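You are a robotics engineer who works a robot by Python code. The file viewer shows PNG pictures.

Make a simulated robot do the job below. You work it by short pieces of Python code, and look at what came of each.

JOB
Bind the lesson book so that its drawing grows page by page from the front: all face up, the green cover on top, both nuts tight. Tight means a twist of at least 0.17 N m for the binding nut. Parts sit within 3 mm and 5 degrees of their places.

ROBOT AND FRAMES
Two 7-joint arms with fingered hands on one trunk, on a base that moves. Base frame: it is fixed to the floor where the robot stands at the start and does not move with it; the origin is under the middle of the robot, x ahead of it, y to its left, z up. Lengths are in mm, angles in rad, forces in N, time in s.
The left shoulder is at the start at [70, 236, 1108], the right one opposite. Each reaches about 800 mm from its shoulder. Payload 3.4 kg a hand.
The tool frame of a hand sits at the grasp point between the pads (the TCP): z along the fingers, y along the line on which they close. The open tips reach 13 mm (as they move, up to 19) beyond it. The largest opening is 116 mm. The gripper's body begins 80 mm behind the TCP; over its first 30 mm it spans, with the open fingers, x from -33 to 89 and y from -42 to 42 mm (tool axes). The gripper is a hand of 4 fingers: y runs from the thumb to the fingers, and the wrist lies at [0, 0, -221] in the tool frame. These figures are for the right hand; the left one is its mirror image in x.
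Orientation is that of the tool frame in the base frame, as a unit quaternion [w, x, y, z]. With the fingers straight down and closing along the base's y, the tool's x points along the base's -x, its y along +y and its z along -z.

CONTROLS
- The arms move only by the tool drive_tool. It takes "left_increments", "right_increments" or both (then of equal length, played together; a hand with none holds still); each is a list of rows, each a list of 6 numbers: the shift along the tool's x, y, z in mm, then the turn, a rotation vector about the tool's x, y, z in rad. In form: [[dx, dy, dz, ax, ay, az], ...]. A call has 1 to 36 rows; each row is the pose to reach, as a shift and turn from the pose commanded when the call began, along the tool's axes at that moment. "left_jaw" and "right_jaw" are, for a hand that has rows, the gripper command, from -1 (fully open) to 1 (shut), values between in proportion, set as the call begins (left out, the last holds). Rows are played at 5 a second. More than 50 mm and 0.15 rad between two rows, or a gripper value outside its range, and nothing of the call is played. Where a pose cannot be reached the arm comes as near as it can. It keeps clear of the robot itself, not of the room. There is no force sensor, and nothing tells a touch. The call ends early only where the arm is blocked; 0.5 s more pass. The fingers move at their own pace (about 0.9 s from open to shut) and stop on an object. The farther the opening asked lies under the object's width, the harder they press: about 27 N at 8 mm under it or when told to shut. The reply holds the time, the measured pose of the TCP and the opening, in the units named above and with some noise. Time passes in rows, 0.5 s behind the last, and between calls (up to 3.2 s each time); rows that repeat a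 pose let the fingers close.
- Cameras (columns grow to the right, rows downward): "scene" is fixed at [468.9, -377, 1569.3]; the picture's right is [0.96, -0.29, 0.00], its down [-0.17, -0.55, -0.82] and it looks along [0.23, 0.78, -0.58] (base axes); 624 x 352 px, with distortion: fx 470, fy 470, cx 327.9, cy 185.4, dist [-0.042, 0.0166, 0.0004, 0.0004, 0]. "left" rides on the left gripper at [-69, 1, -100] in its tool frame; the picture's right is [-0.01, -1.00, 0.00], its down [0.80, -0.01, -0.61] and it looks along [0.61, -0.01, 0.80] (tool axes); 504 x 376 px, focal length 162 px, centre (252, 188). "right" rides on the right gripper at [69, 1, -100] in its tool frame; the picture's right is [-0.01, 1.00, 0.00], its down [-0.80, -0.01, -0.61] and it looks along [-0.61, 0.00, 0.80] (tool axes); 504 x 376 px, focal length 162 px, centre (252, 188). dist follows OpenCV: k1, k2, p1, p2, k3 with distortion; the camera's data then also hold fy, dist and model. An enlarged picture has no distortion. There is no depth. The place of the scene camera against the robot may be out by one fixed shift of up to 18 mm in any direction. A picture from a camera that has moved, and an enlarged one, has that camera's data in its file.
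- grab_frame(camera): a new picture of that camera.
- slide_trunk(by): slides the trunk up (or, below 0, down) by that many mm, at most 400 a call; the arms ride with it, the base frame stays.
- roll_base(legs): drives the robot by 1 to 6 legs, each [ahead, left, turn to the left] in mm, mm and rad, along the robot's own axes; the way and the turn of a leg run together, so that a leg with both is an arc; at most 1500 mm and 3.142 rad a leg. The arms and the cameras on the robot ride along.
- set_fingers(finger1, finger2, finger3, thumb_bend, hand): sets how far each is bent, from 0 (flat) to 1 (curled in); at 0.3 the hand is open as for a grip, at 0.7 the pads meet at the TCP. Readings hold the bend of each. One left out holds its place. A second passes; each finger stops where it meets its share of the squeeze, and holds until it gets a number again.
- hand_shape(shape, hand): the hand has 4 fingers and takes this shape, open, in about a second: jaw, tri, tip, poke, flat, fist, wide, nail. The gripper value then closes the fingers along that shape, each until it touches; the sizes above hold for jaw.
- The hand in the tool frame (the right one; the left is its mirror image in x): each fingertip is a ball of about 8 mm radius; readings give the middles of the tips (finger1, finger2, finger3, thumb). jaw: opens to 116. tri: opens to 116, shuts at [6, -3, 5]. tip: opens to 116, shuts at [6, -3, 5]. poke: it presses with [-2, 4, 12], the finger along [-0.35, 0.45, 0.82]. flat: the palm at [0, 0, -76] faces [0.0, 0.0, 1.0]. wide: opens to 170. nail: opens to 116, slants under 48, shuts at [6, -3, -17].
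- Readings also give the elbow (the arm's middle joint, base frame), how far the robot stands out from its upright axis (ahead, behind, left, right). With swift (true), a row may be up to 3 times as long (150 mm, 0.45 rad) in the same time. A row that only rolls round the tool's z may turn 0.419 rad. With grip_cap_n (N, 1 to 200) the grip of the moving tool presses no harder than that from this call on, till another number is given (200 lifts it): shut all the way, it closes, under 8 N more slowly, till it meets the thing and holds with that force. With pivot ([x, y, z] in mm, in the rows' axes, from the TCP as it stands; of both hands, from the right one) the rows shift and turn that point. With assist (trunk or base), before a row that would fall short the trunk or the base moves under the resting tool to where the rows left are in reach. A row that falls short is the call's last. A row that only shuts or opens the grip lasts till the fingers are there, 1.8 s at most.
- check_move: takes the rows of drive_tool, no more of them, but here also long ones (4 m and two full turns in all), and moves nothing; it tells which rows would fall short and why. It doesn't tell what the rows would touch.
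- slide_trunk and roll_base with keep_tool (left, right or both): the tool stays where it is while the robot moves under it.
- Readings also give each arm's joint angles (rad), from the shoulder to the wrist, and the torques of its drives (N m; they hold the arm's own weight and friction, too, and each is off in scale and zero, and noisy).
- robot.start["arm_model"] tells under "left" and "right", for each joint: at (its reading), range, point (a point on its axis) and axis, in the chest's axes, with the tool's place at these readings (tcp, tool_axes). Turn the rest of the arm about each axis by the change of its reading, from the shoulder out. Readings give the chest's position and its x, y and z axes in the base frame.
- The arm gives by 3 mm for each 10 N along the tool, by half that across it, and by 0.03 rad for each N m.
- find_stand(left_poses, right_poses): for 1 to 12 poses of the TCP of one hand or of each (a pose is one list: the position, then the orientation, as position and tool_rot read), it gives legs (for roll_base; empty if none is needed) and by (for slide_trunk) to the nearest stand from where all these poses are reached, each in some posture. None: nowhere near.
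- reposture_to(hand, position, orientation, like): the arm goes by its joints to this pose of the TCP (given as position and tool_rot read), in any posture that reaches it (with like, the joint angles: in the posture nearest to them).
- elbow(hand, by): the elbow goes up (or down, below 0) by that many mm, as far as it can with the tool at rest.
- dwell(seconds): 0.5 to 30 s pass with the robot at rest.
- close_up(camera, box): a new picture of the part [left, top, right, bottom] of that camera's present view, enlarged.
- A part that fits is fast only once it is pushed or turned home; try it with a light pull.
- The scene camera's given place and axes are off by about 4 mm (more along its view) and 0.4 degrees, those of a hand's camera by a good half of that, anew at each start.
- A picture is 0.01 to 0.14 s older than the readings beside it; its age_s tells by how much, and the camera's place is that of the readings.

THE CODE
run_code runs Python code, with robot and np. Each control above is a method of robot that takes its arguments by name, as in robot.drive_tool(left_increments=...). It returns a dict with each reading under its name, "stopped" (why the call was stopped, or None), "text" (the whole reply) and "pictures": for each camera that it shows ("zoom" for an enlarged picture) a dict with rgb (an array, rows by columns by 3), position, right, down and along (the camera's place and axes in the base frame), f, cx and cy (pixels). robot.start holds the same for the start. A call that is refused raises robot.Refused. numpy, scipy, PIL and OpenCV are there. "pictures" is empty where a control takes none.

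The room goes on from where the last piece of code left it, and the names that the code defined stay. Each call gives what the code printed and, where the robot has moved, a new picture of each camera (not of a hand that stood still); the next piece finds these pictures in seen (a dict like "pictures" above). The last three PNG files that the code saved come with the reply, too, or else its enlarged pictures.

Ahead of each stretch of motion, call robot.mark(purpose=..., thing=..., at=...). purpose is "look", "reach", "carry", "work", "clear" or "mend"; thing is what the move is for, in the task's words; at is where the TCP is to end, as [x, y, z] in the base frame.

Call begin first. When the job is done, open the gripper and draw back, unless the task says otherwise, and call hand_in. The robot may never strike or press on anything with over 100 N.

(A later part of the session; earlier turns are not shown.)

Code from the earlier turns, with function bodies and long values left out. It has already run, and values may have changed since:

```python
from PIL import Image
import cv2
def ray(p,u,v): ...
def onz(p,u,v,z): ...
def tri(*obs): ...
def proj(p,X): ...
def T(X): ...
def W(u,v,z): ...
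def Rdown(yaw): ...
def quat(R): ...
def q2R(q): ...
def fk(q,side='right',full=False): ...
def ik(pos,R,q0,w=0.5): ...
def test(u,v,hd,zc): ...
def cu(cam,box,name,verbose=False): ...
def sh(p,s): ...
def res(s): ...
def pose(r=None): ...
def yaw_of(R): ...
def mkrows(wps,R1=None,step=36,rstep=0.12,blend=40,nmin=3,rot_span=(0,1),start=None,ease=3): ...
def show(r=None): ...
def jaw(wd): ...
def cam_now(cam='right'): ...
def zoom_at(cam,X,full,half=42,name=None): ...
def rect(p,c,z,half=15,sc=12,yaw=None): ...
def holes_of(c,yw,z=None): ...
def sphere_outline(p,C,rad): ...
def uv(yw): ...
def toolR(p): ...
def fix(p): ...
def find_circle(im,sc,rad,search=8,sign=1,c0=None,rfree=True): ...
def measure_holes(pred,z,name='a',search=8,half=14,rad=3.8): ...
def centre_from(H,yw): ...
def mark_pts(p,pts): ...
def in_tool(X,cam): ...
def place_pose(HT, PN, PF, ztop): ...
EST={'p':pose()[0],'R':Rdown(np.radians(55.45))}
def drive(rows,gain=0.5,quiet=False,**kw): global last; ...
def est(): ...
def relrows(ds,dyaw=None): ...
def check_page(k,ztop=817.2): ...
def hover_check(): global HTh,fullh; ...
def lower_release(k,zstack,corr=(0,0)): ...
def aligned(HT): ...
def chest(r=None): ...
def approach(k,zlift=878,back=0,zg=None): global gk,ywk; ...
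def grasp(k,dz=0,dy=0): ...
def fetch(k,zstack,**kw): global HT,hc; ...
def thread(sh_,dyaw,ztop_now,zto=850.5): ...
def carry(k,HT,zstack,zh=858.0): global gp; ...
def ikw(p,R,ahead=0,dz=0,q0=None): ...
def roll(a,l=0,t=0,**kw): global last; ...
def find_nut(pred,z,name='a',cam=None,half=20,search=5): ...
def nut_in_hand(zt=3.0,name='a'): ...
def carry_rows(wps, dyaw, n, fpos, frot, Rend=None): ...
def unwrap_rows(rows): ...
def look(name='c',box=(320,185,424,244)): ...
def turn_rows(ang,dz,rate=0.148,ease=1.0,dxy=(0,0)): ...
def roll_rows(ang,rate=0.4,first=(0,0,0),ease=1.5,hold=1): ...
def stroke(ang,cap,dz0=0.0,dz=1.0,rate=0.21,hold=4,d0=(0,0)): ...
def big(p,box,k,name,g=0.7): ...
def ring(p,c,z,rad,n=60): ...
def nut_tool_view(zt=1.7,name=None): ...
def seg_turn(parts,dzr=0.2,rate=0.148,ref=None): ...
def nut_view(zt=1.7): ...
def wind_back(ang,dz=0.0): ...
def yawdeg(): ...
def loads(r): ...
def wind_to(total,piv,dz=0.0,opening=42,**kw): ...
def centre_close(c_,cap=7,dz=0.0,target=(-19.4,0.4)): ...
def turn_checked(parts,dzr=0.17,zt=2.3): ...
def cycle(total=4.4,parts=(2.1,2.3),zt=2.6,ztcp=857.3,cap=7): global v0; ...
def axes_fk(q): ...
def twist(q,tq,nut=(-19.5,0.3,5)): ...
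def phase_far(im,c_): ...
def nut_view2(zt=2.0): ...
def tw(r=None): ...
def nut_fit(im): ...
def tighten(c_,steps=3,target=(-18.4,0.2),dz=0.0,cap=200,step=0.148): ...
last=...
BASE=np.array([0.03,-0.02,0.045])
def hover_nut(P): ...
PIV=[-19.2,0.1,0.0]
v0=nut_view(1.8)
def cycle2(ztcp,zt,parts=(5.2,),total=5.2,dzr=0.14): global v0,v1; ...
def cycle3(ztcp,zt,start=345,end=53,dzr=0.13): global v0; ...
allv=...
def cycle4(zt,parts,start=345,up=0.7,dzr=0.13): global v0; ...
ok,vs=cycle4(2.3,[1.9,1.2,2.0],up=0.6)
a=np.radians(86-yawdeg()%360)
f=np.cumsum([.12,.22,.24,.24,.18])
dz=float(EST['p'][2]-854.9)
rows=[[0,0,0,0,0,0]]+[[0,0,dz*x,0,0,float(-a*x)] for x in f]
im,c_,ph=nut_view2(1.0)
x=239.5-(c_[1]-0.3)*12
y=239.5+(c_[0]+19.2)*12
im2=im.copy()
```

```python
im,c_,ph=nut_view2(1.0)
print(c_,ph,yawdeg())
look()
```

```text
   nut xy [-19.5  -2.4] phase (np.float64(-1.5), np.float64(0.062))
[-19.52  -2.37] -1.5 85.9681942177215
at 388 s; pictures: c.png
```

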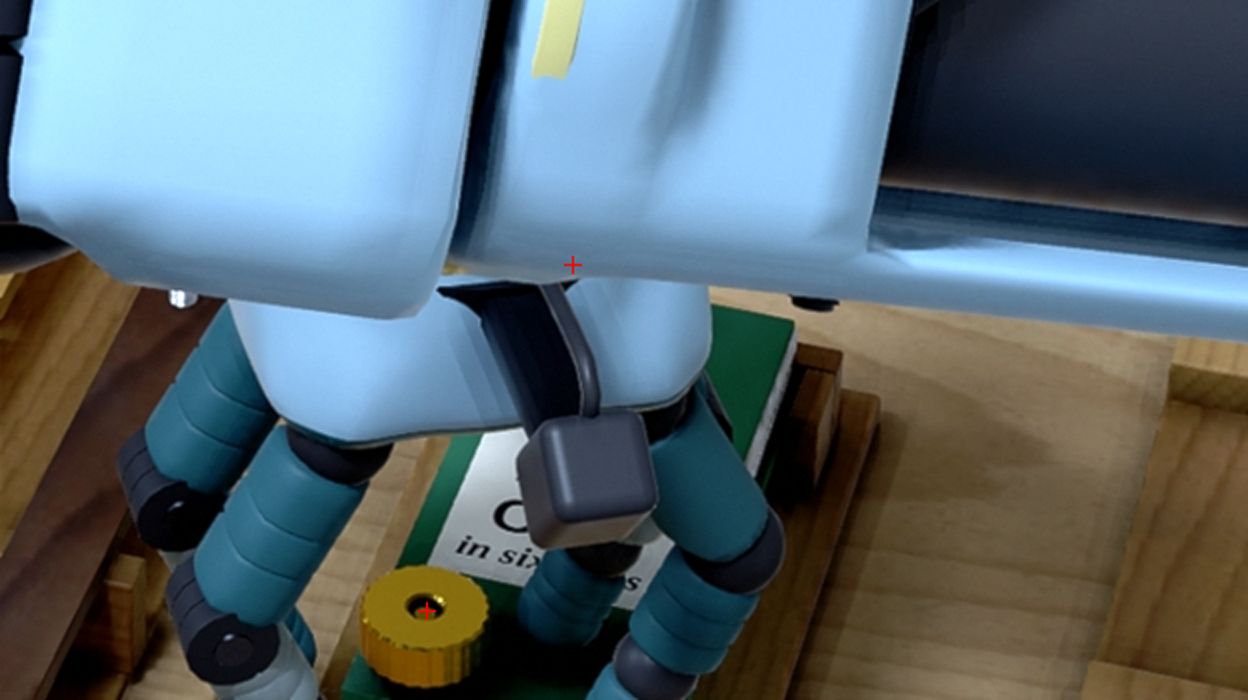

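```python
robot.mark(purpose='work',thing='right binding nut on the near post',at=[float(x) for x in last['right_position']])
log=tighten(c_,steps=3,target=(-18.6,0.2),dz=0.4)
print(yawdeg())
```

```text
Fx 0.5 Fy -0.4 twist -0.052 z 855.5 q7 2.03 tips [[-19.4, 19.7, 5.0], [-18.7, -20.0, 5.1]]
   nut xy [-17.9   0.7] phase (np.float64(-1.8), np.float64(0.063))
   Fx -0.8 Fy -0.0 twist 0.105 z 853.1 q7 2.182 tips [[-19.4, 18.3, 3.5], [-18.6, -16.1, 4.3]]
   nut xy [-18.5   0.3] phase (np.float64(5.8), np.float64(0.093))
   step 0 slip 7.4 of 8.5 deg; nut turned 1.1 in all
   Fx -0.0 Fy -0.2 twist 0.181 z 854.2 q7 2.334 tips [[-19.4, 18.3, 3.5], [-18.3, -15.6, 2.0]]
   nut xy [-18.5   0.4] phase (np.float64(5.0), np.float64(0.088))
   step 1 slip 0.8 of 8.5 deg; nut turned 8.8 in all
   Fx -0.8 Fy 0.2 twist 0.088 z 853.7 q7 2.482 tips [[-19.4, 18.3, 3.5], [-18.3, -15.6, 2.0]]
   nut xy [-18.2   0.5] phase (np.float64(3.6), np.float64(0.079))
   step 2 slip 1.4 of 8.5 deg; nut turned 15.8 in all
60.48920422236415
at 399 s; pictures: scene, right, a.png, c.png
```

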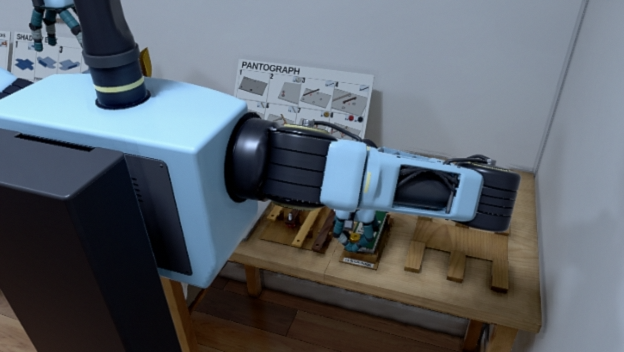

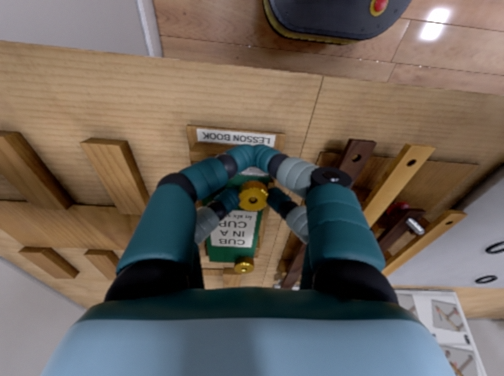

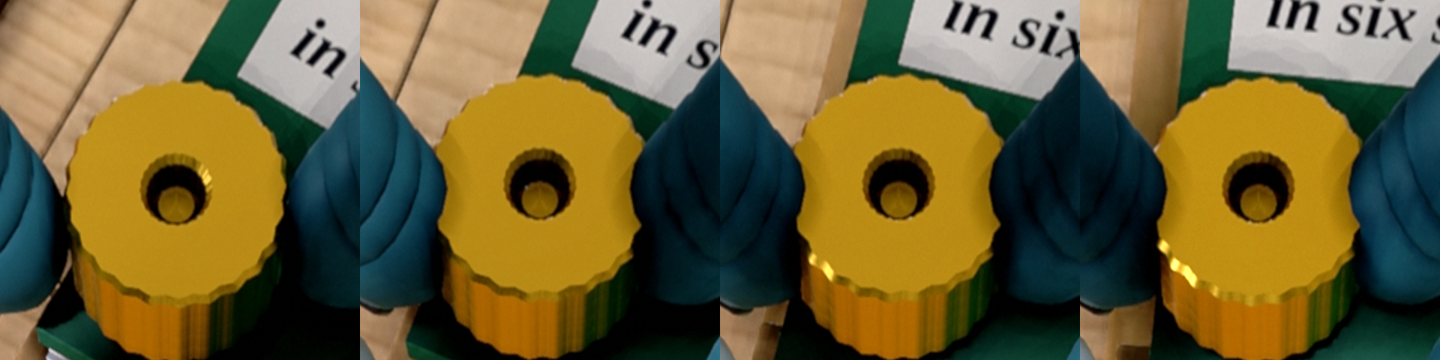

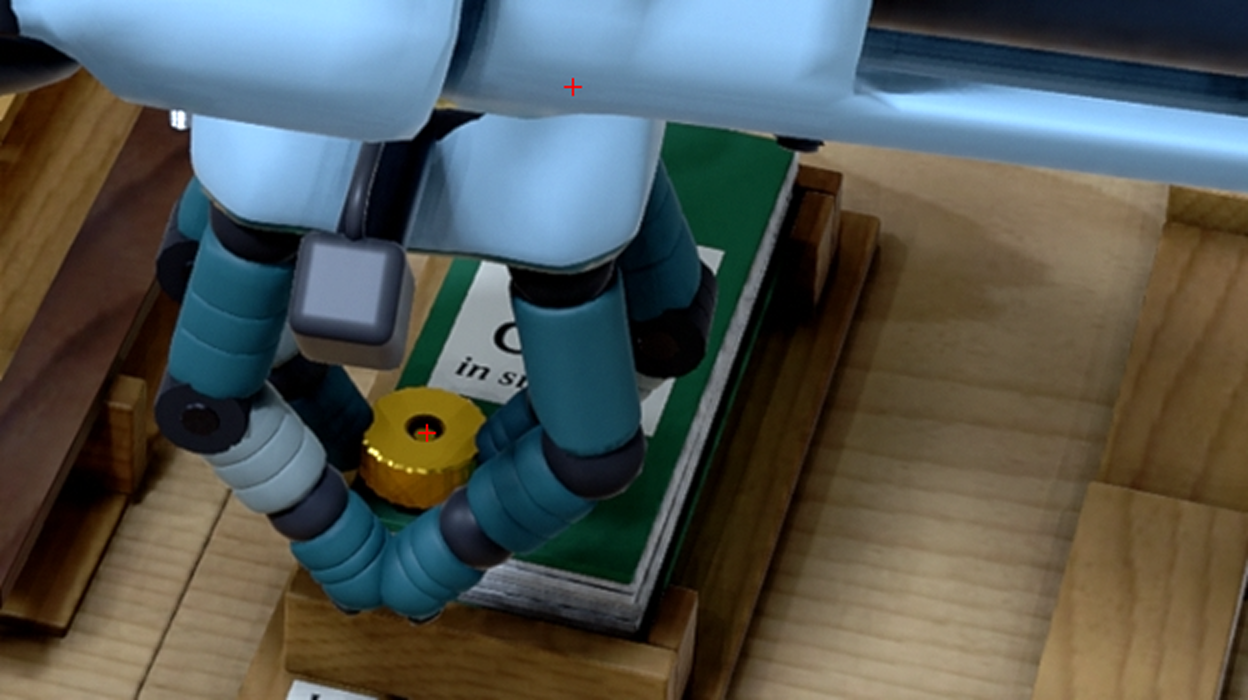

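```python
def go_on(n,ph0,step=0.148,dz=0.0):
    ims=[];w=twist(last['right_joint angles'],last['right_joint torques'])
    for i in range(n):
        sx=float(np.clip(0.35*w[0],-1.5,1.5)) if abs(w[0])>1.5 else 0.0
        drive([[sx,0,dz,0,0,step]],pivot=[-19.0,0.3,0],gain=0.0,quiet=True);w=tw()
        im,c1,ph=nut_view2(1.0);ims.append(im)
        slip=(ph0-ph+3.5)%15-3.5;ph0=ph
        print('   step',i,'slip %.1f of %.1f'%(slip,np.degrees(step)),'yaw',yawdeg())
        if abs(w[0])>8 or c1[0]<-23: print('stop');break
    Image.fromarray(np.hstack(ims[-4:])).resize((360*len(ims[-4:]),360)).save('a.png');look(box=(320,200,424,259))
    return ph0
ph=go_on(2,3.6)
```

```text
Fx -0.1 Fy -1.3 twist 0.049 z 854.5 q7 2.639 tips [[-18.6, 15.3, 2.9], [-19.3, -12.2, 3.3]]
   nut xy [-18.4   0.4] phase (np.float64(1.1), np.float64(0.085))
   step 0 slip 2.5 of 8.5 yaw 52.009429575935805
   Fx -0.1 Fy -0.0 twist 0.054 z 854.2 q7 2.8 tips [[-18.6, 15.3, 2.9], [-19.3, -12.2, 3.3]]
   nut xy [-18.4   0.4] phase (np.float64(1.4), np.float64(0.08))
   step 1 slip -0.3 of 8.5 yaw 43.52965589007469
at 406 s; pictures: scene, right, a.png, c.png
```

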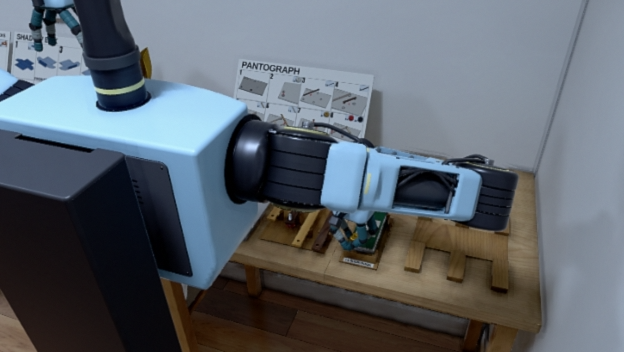

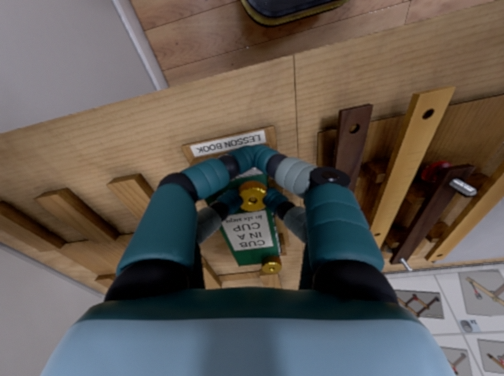

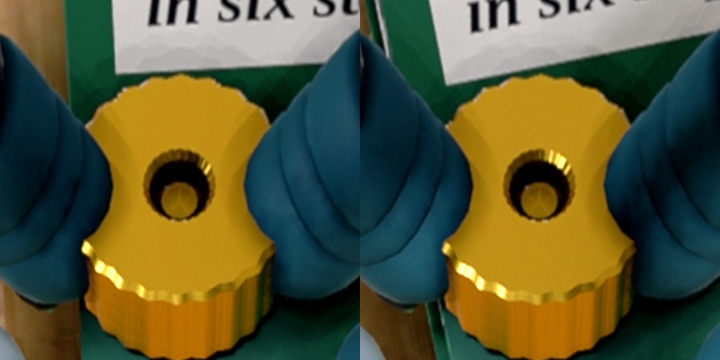

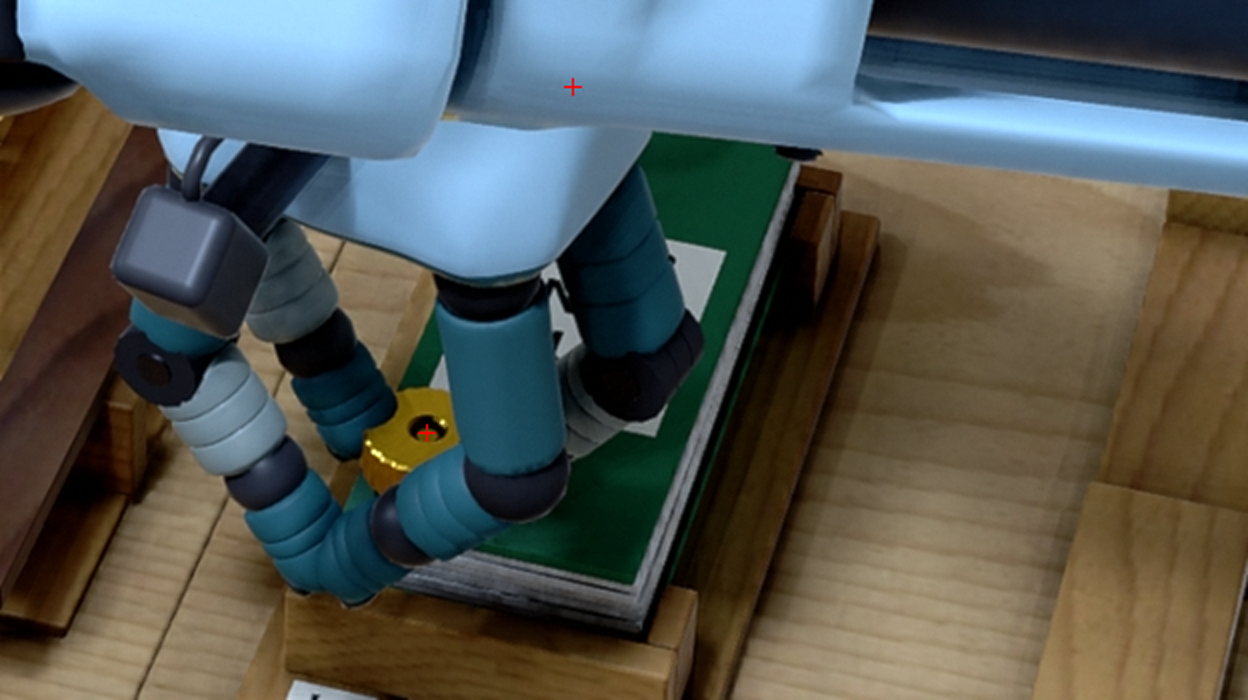

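```python
r=nut_view(1.0)
print(last['right_position'], est()[0] if isinstance(est(),tuple) else est())
print(T(np.array(last['right_position'])))
```

```text
   nut xy [-18.4   0.4] n 0 phase 0.0 tip edge -0.68 depth 1.58
[758.9, 371.3, 854.2] [756.93 371.16 853.92]
[-406.82   86.62  854.2 ]
at 409 s; pictures: 628_zoom.png
```

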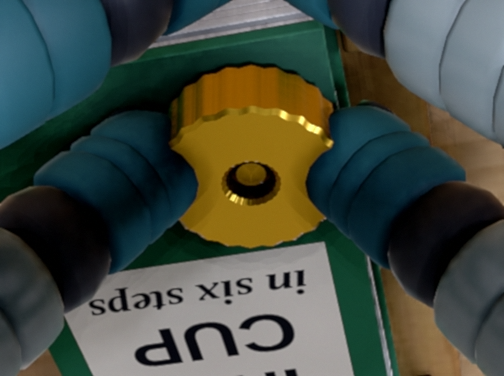

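```python
wind_to(np.radians(42.5),PIV,dz=-1.8,opening=38,quiet=True)
print(last['stopped'],last['right_position'],yawdeg());tw()
im,c_,ph=nut_view2(2.0);Image.fromarray(im).save('a.png');look(box=(320,200,424,259));
```

```text
None [770.5, 364.9, 855.2] 86.01764013443379
   Fx -0.4 Fy -0.7 twist -0.039 z 855.2 q7 2.021 tips [[-19.2, 27.4, 5.6], [-19.1, -27.3, 3.1]]
   nut xy [-19.8   0.3] phase (np.float64(-2.7), np.float64(0.075))
at 415 s; pictures: scene, right, a.png, c.png
```

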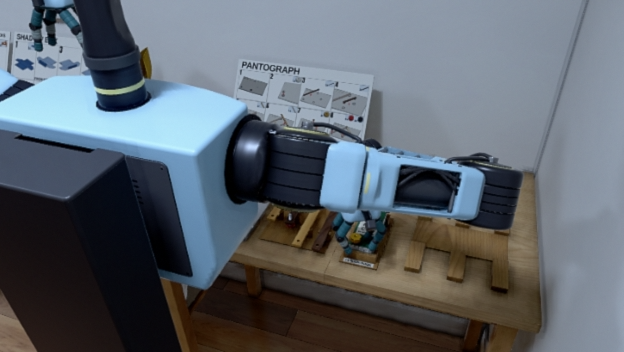

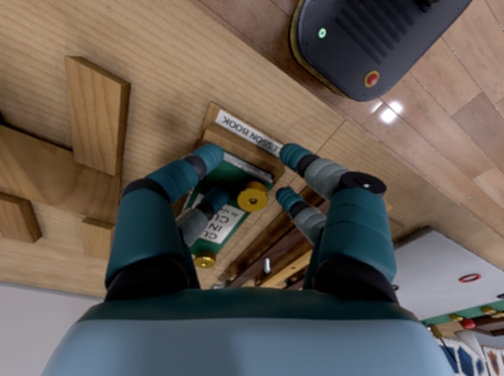

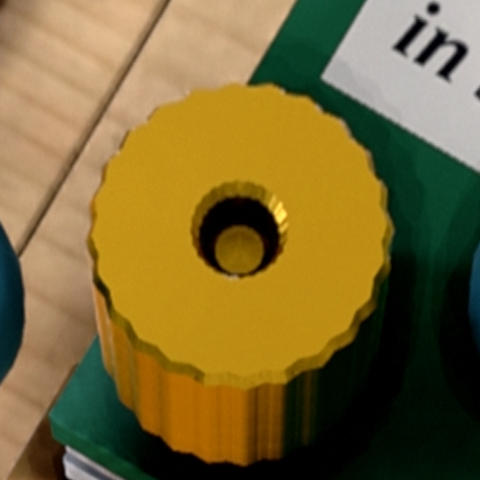

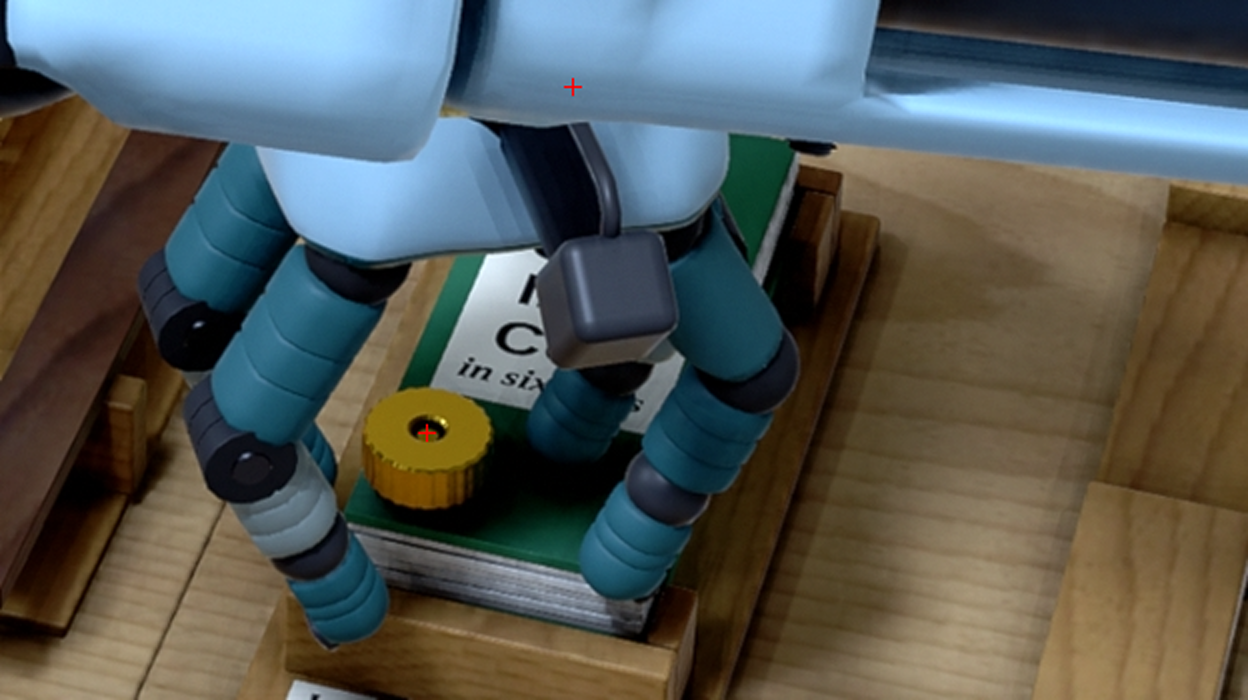

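```python
dx,dy=c_[0]+18.8,c_[1]-0.3
drive([[dx,dy,0.8,0,0,0]]*9,right_jaw=1,grip_cap_n=200,gain=0.0,quiet=True);tw()
im,c1,ph=nut_view2(1.0)
ph=go_on(3,ph)
```

```text
Fx 0.8 Fy 0.2 twist -0.050 z 856.1 q7 2.025 tips [[-19.4, 13.9, 4.4], [-19.8, -12.6, 3.7]]
   nut xy [-17.1   0.3] phase (np.float64(3.7), np.float64(0.08))
   Fx 1.9 Fy 0.2 twist 0.090 z 855.4 q7 2.178 tips [[-19.4, 13.9, 4.4], [-19.8, -12.6, 3.7]]
   nut xy [-17.2   0.3] phase (np.float64(-0.8), np.float64(0.078))
   step 0 slip 4.5 of 8.5 yaw 77.53786261095988
   Fx 2.3 Fy -0.5 twist 0.056 z 855.0 q7 2.332 tips [[-19.0, 15.7, 3.8], [-19.8, -12.6, 3.7]]
   nut xy [-17.3   0.4] phase (np.float64(-0.7), np.float64(0.076))
   step 1 slip -0.1 of 8.5 yaw 69.05808729162447
   Fx 3.0 Fy 1.8 twist 0.201 z 855.6 q7 2.487 tips [[-19.7, 14.0, 3.9], [-19.8, -12.6, 3.7]]
   nut xy [-17.2   0.3] phase (np.float64(-2.1), np.float64(0.082))
   step 2 slip 1.4 of 8.5 yaw 60.57831417219951
at 423 s; pictures: scene, right, a.png, c.png
```

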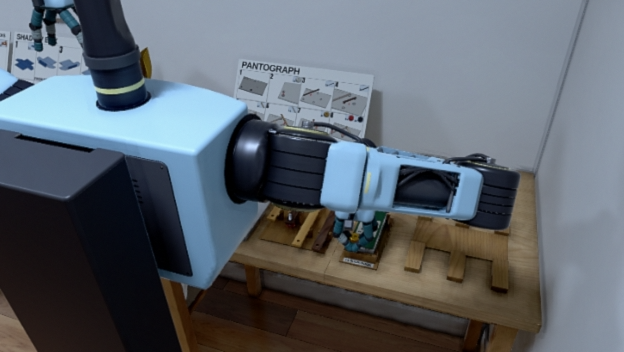

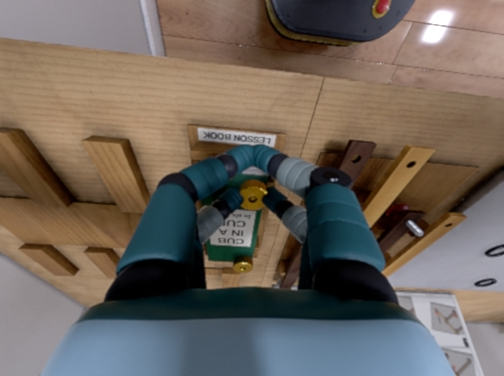

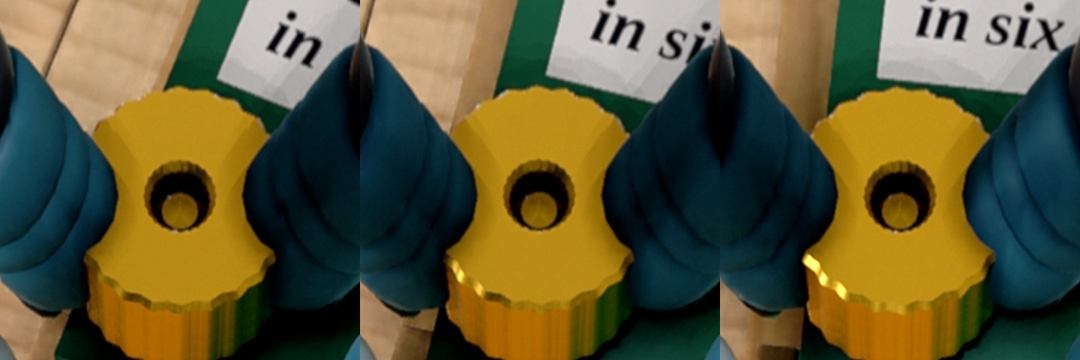

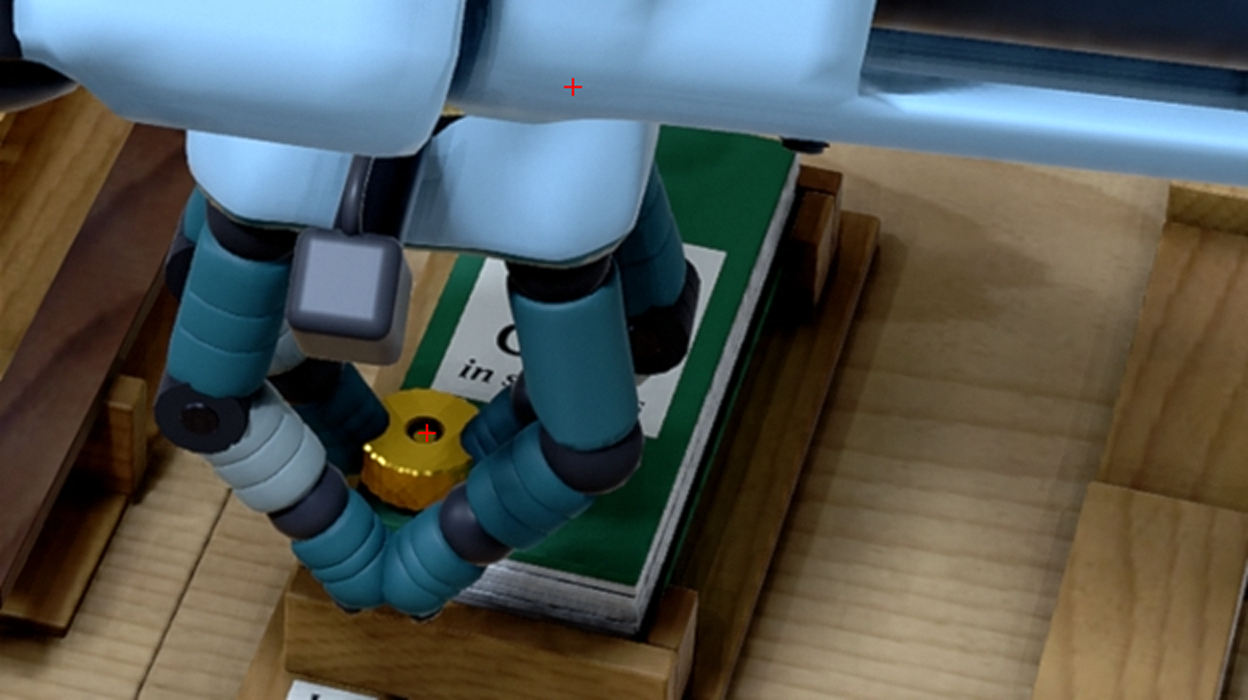

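```python
ph=go_on(1,ph,dz=0.3)
```

```text
Fx 2.9 Fy 1.3 twist 0.171 z 855.7 q7 2.644 tips [[-18.6, 14.9, 5.0], [-19.8, -12.6, 3.7]]
   nut xy [-17.3   0.3] phase (np.float64(-3.1), np.float64(0.075))
   step 0 slip 1.0 of 8.5 yaw 52.09854305711297
at 424 s; pictures: scene, right, a.png, c.png
```

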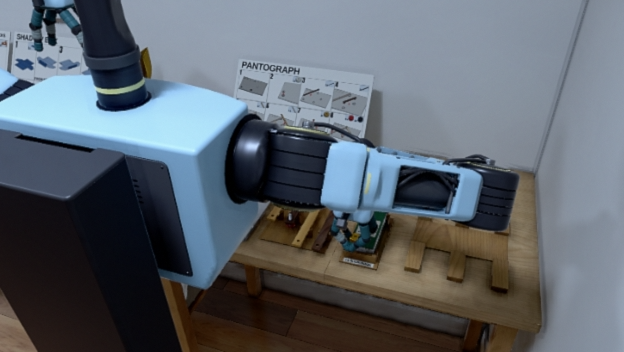

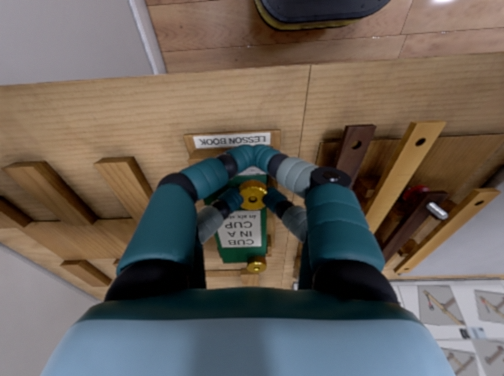

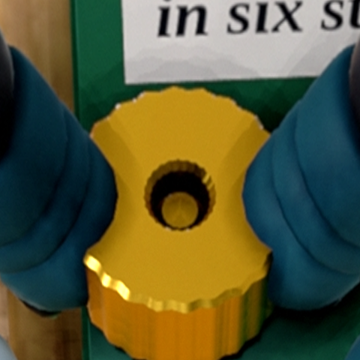

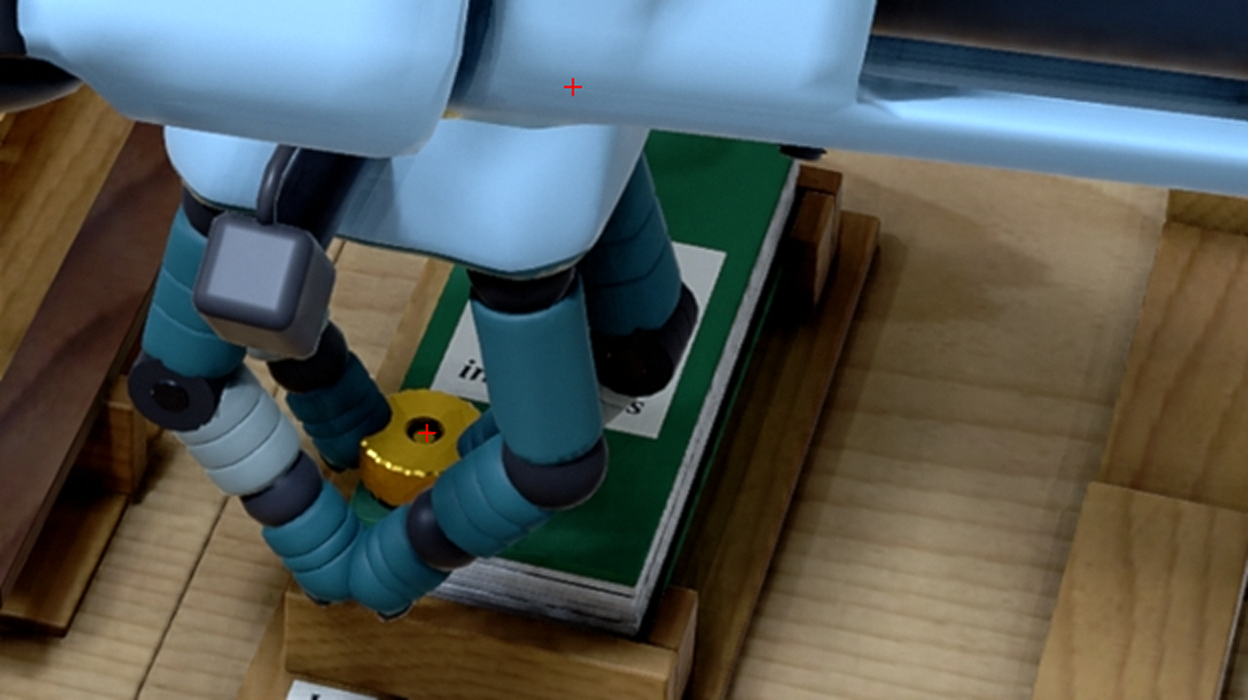

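```python
ph=go_on(1,ph,dz=0.3)
ws=[twist(last['right_joint angles'],last['right_joint torques'])]
for i in range(3):
    last=robot.dwell(seconds=0.5);ws.append(tw())
print(np.mean(ws,0))
```

```text
Fx 5.0 Fy -2.5 twist 0.188 z 855.7 q7 2.794 tips [[-18.6, 14.9, 5.0], [-19.8, -12.6, 3.7]]
   nut xy [-17.5   0.6] phase (np.float64(-4.0), np.float64(0.063))
   step 0 slip 0.9 of 8.5 yaw 43.6187735764595
   Fx 5.0 Fy -2.0 twist 0.268 z 855.7 q7 2.794 tips [[-18.6, 14.9, 5.0], [-19.8, -12.6, 3.7]]
   Fx 5.1 Fy -2.0 twist 0.228 z 855.7 q7 2.794 tips [[-18.6, 14.9, 5.0], [-19.8, -12.6, 3.7]]
   Fx 5.2 Fy -1.9 twist 0.220 z 855.7 q7 2.794 tips [[-18.6, 14.9, 5.0], [-19.8, -12.6, 3.7]]
[ 5.08 -2.07  0.23]
at 427 s; pictures: scene, right, a.png, c.png
```

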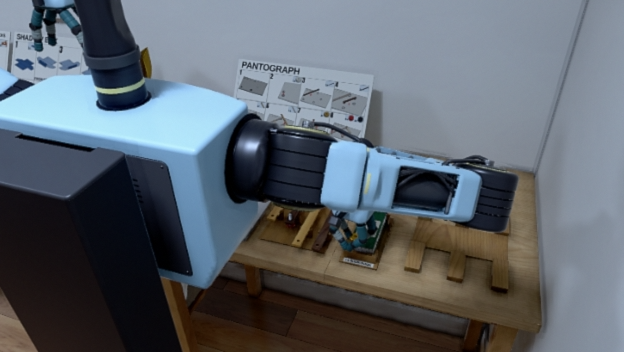

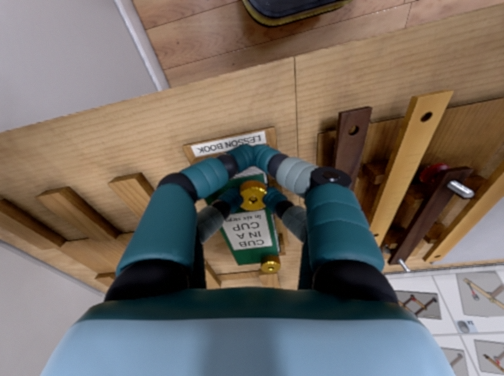

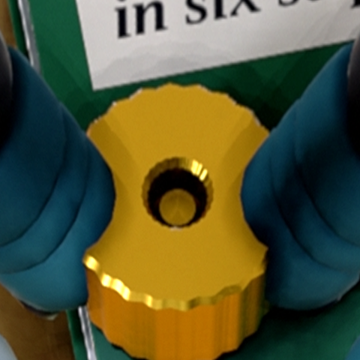

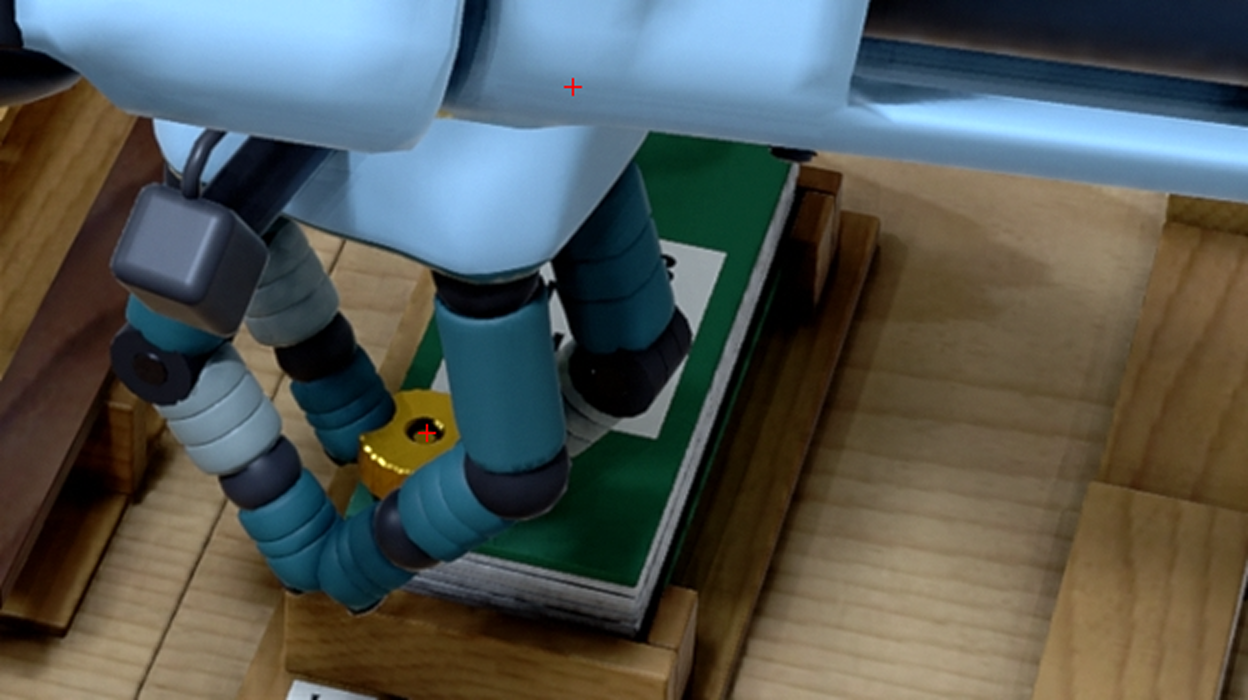

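```python
print(BASE)
z=cu('right',(205,160,305,235),'b')
print(last['right_joint torques'])
```

```text
[ 0.03 -0.02  0.04]
[4.12, 3.32, 2.48, 2.0, 1.03, 0.78, 0.3]
at 427 s; pictures: b.png
```

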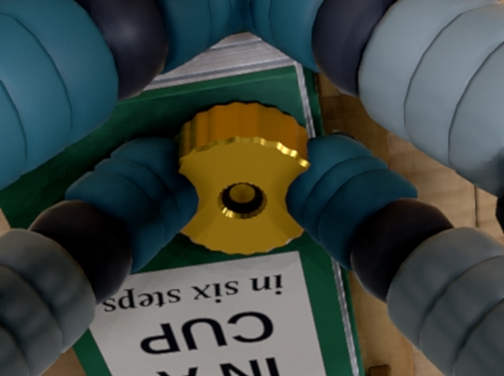

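```python
drive([[0,0,0,0,0,0]],right_jaw=jaw(38),gain=0.0,quiet=True);w0=[tw()]
for i in range(2):
    last=robot.dwell(seconds=0.5);w0.append(tw())
print('zero',np.mean(w0,0))
im,c_,ph=nut_view2(1.0)
drive(roll_rows(-np.radians(38),rate=0.36,first=(0,0,-1.5),hold=1),pivot=[float(c_[0]),float(c_[1]),0],swift=True,gain=0.3,quiet=True)
print(last['stopped'],yawdeg());tw()
im,c_,ph=nut_view2(2.5);Image.fromarray(im).save('a.png');look(box=(320,200,424,259));
```

```text
Fx -0.1 Fy -1.4 twist 0.058 z 853.9 q7 2.801 tips [[-18.9, 27.9, 5.1], [-18.6, -29.0, 4.0]]
   Fx 0.4 Fy -0.9 twist 0.068 z 854.1 q7 2.801 tips [[-19.3, 27.6, 5.1], [-19.5, -31.5, 5.7]]
   Fx 0.1 Fy 1.0 twist -0.035 z 855.8 q7 2.803 tips [[-19.3, 27.6, 5.1], [-18.9, -29.8, 5.4]]
zero [ 0.12 -0.41  0.03]
   nut xy [-19.1   1.3] phase (np.float64(-5.2), np.float64(0.079))
None 81.64765852778156
   Fx 0.0 Fy -0.4 twist 0.056 z 856.0 q7 2.105 tips [[-19.3, 27.6, 5.1], [-18.8, -25.9, 4.8]]
   nut xy [-20.4   0.7] phase (np.float64(2.5), np.float64(0.097))
at 430 s; pictures: scene, right, a.png, c.png
```

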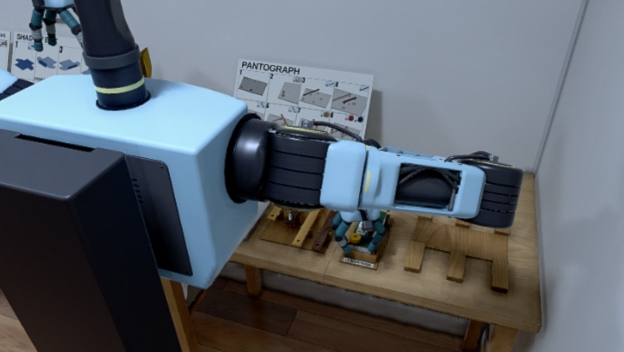

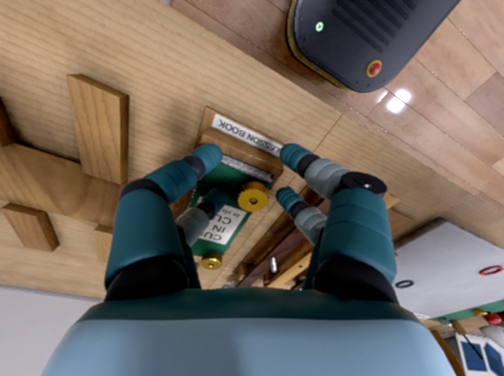

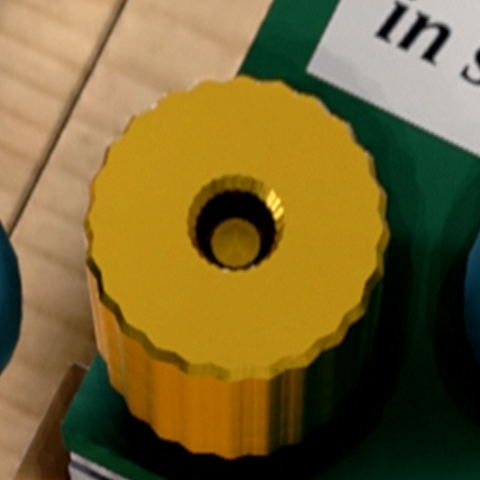

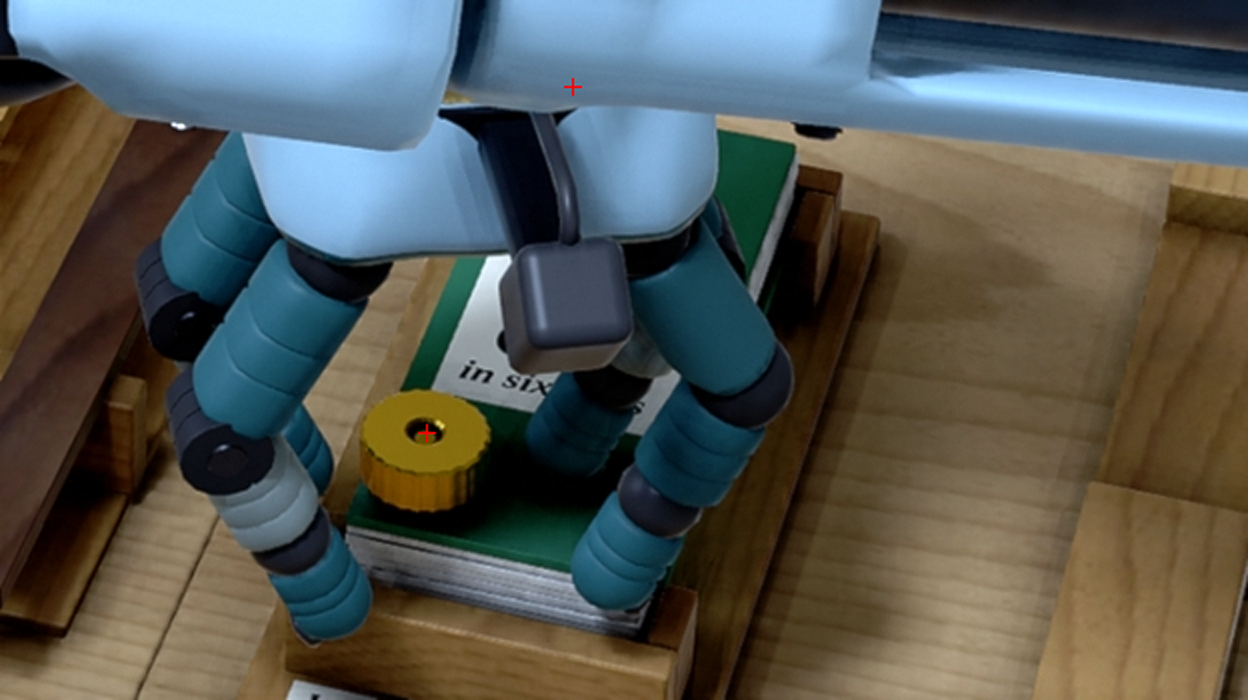

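```python
drive([[-0.8,0.4,1.2,0,0,0]]*9,right_jaw=1,grip_cap_n=200,gain=0.0,quiet=True);tw()
im,c1,ph=nut_view2(1.0)
ph=go_on(2,ph,dz=0.2)
```

```text
Fx 0.7 Fy 2.1 twist -0.013 z 854.0 q7 2.112 tips [[-18.5, 17.7, 3.9], [-18.7, -16.3, 4.5]]
   nut xy [-18.3   0.8] phase (np.float64(2.2), np.float64(0.082))
   Fx 1.2 Fy 1.1 twist 0.198 z 854.1 q7 2.262 tips [[-18.5, 17.7, 3.9], [-18.7, -16.3, 4.5]]
   nut xy [-18.3   0.8] phase (np.float64(-4.3), np.float64(0.062))
   step 0 slip 6.5 of 8.5 yaw 73.1678862415012
   Fx 1.0 Fy 1.8 twist 0.230 z 854.7 q7 2.412 tips [[-18.5, 17.7, 3.9], [-18.7, -16.3, 4.5]]
   nut xy [-18.1   0.9] phase (np.float64(-5.2), np.float64(0.074))
   step 1 slip 0.9 of 8.5 yaw 64.68811610451007
at 440 s; pictures: scene, right, a.png, c.png
```

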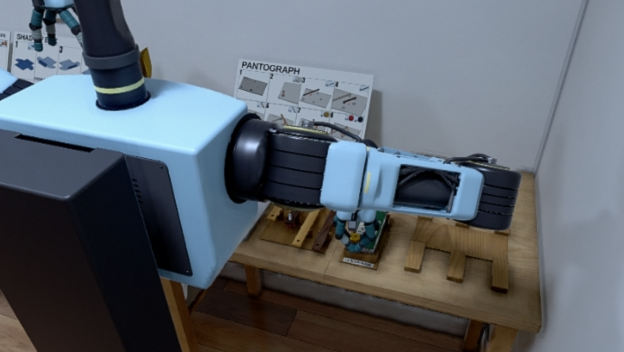

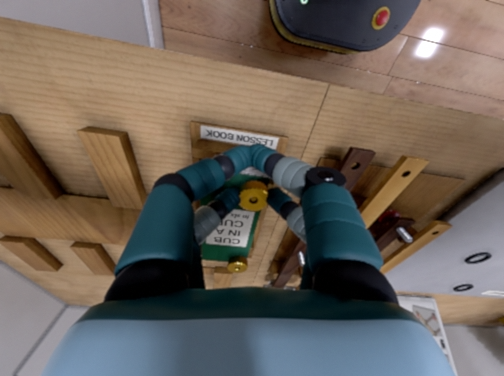

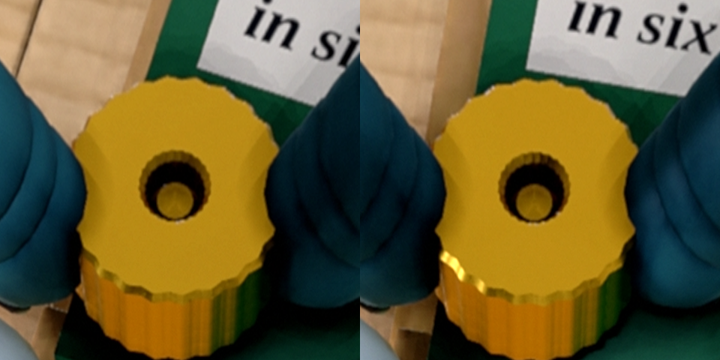

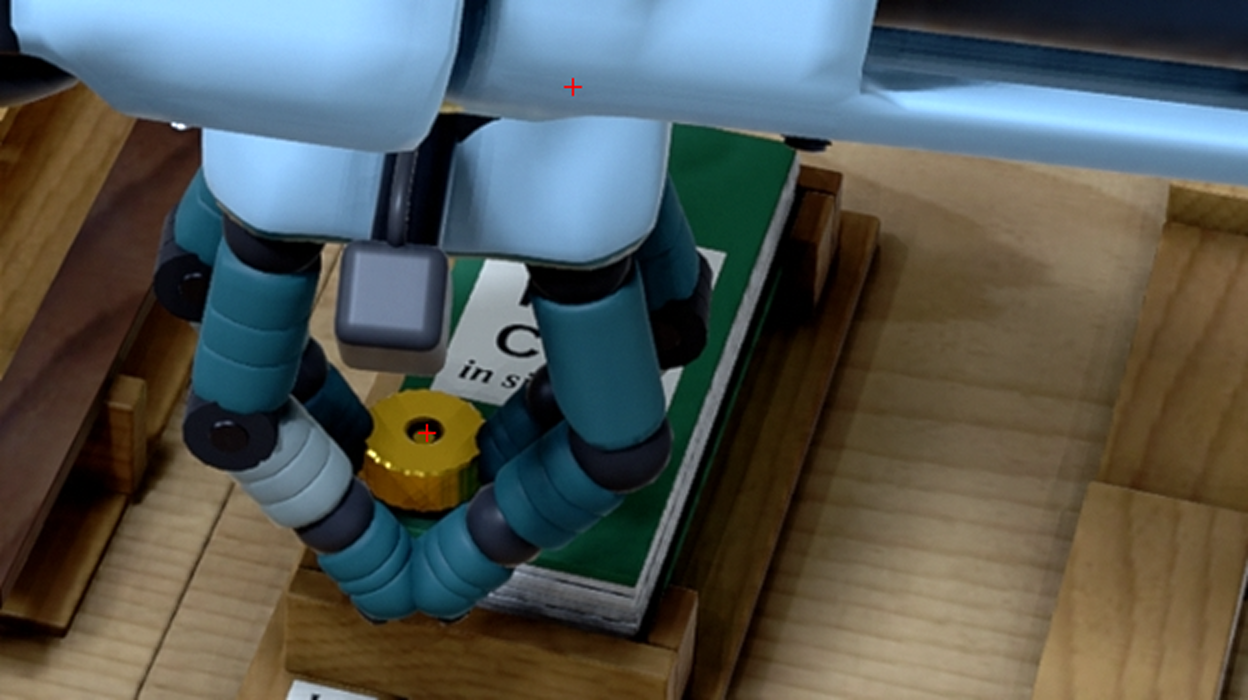

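```python
ph=go_on(1,ph,dz=0.0)
ws=[twist(last['right_joint angles'],last['right_joint torques'])]
for i in range(2):
    last=robot.dwell(seconds=0.5);ws.append(tw())
print(np.mean(ws,0))
```

```text
Fx 1.0 Fy 2.0 twist 0.044 z 853.3 q7 2.574 tips [[-18.6, 15.0, 2.4], [-20.0, -12.4, 2.3]]
   nut xy [-19.5   0.9] phase (np.float64(-3.3), np.float64(0.081))
   step 0 slip -1.9 of 8.5 yaw 56.20834766183001
   Fx 0.5 Fy 1.2 twist 0.049 z 853.3 q7 2.573 tips [[-18.6, 15.0, 2.4], [-20.0, -12.4, 2.3]]
   Fx 0.4 Fy 1.5 twist 0.025 z 853.3 q7 2.573 tips [[-18.6, 15.0, 2.4], [-20.0, -12.4, 2.3]]
[0.65 1.59 0.04]
at 448 s; pictures: scene, right, a.png, c.png
```

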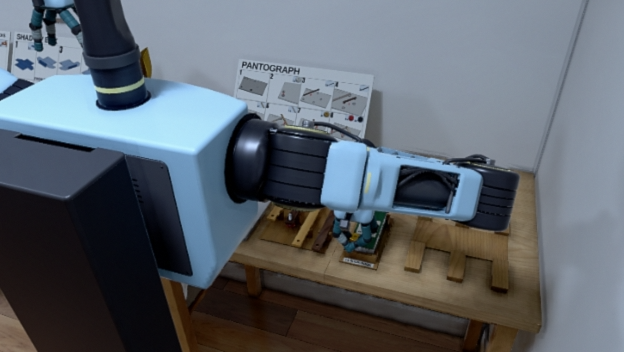

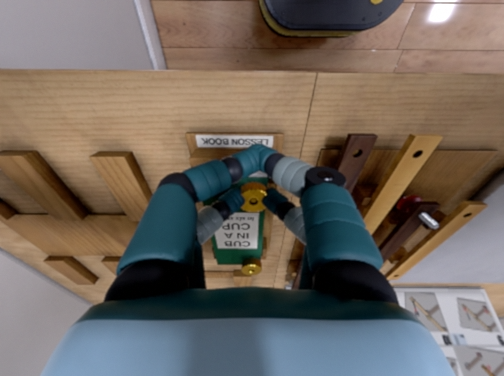

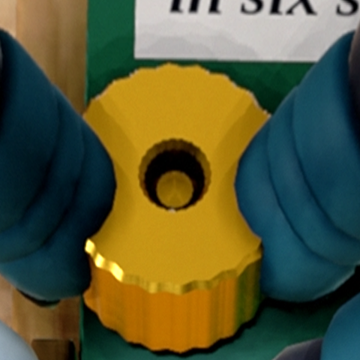

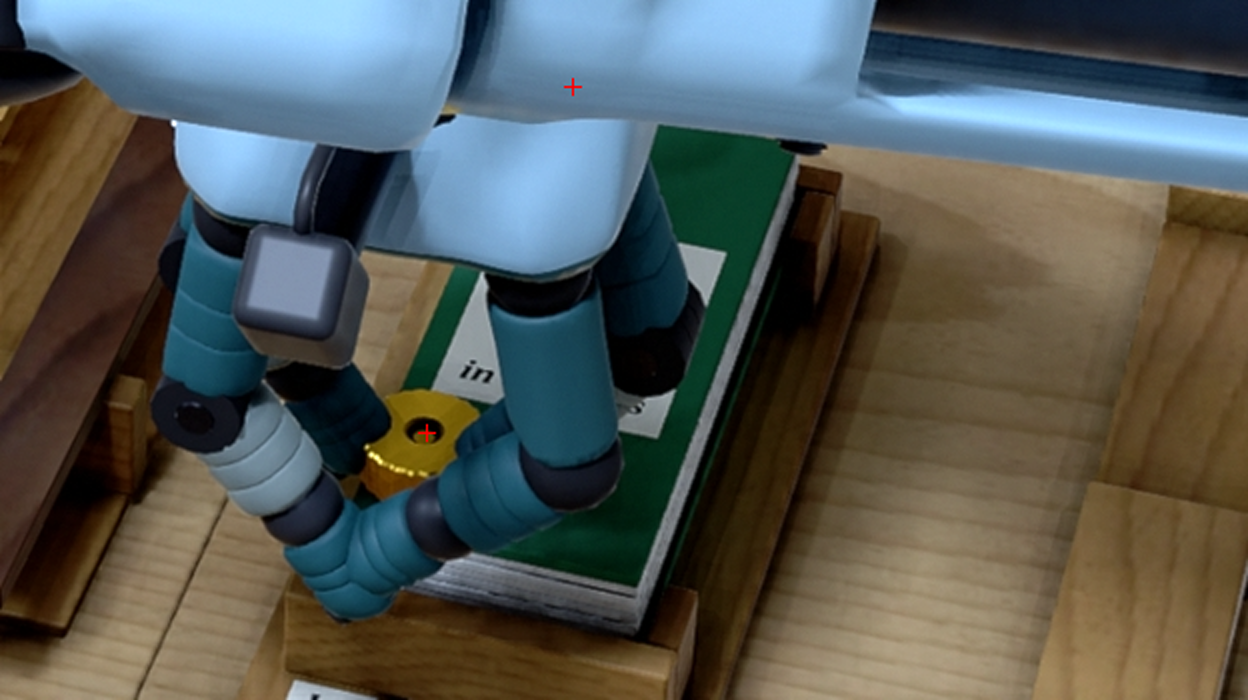

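```python
ph=go_on(1,ph,dz=-0.5)
ws=[twist(last['right_joint angles'],last['right_joint torques'])]
for i in range(2):
    last=robot.dwell(seconds=0.5);ws.append(tw())
print(np.mean(ws,0))
```

```text
Fx -0.7 Fy 1.9 twist 0.161 z 854.1 q7 2.721 tips [[-18.6, 15.0, 2.4], [-20.0, -12.4, 2.3]]
   nut xy [-19.2   0.9] phase (np.float64(-6.3), np.float64(0.08))
   step 0 slip 3.0 of 8.5 yaw 47.72858031111542
   Fx -0.5 Fy 1.5 twist 0.074 z 854.2 q7 2.723 tips [[-18.6, 15.0, 2.4], [-20.0, -12.4, 2.3]]
   Fx -0.4 Fy 1.3 twist 0.081 z 854.2 q7 2.723 tips [[-18.6, 15.0, 2.4], [-20.0, -12.4, 2.3]]
[-0.5   1.56  0.11]
at 456 s; pictures: scene, right, a.png, c.png
```

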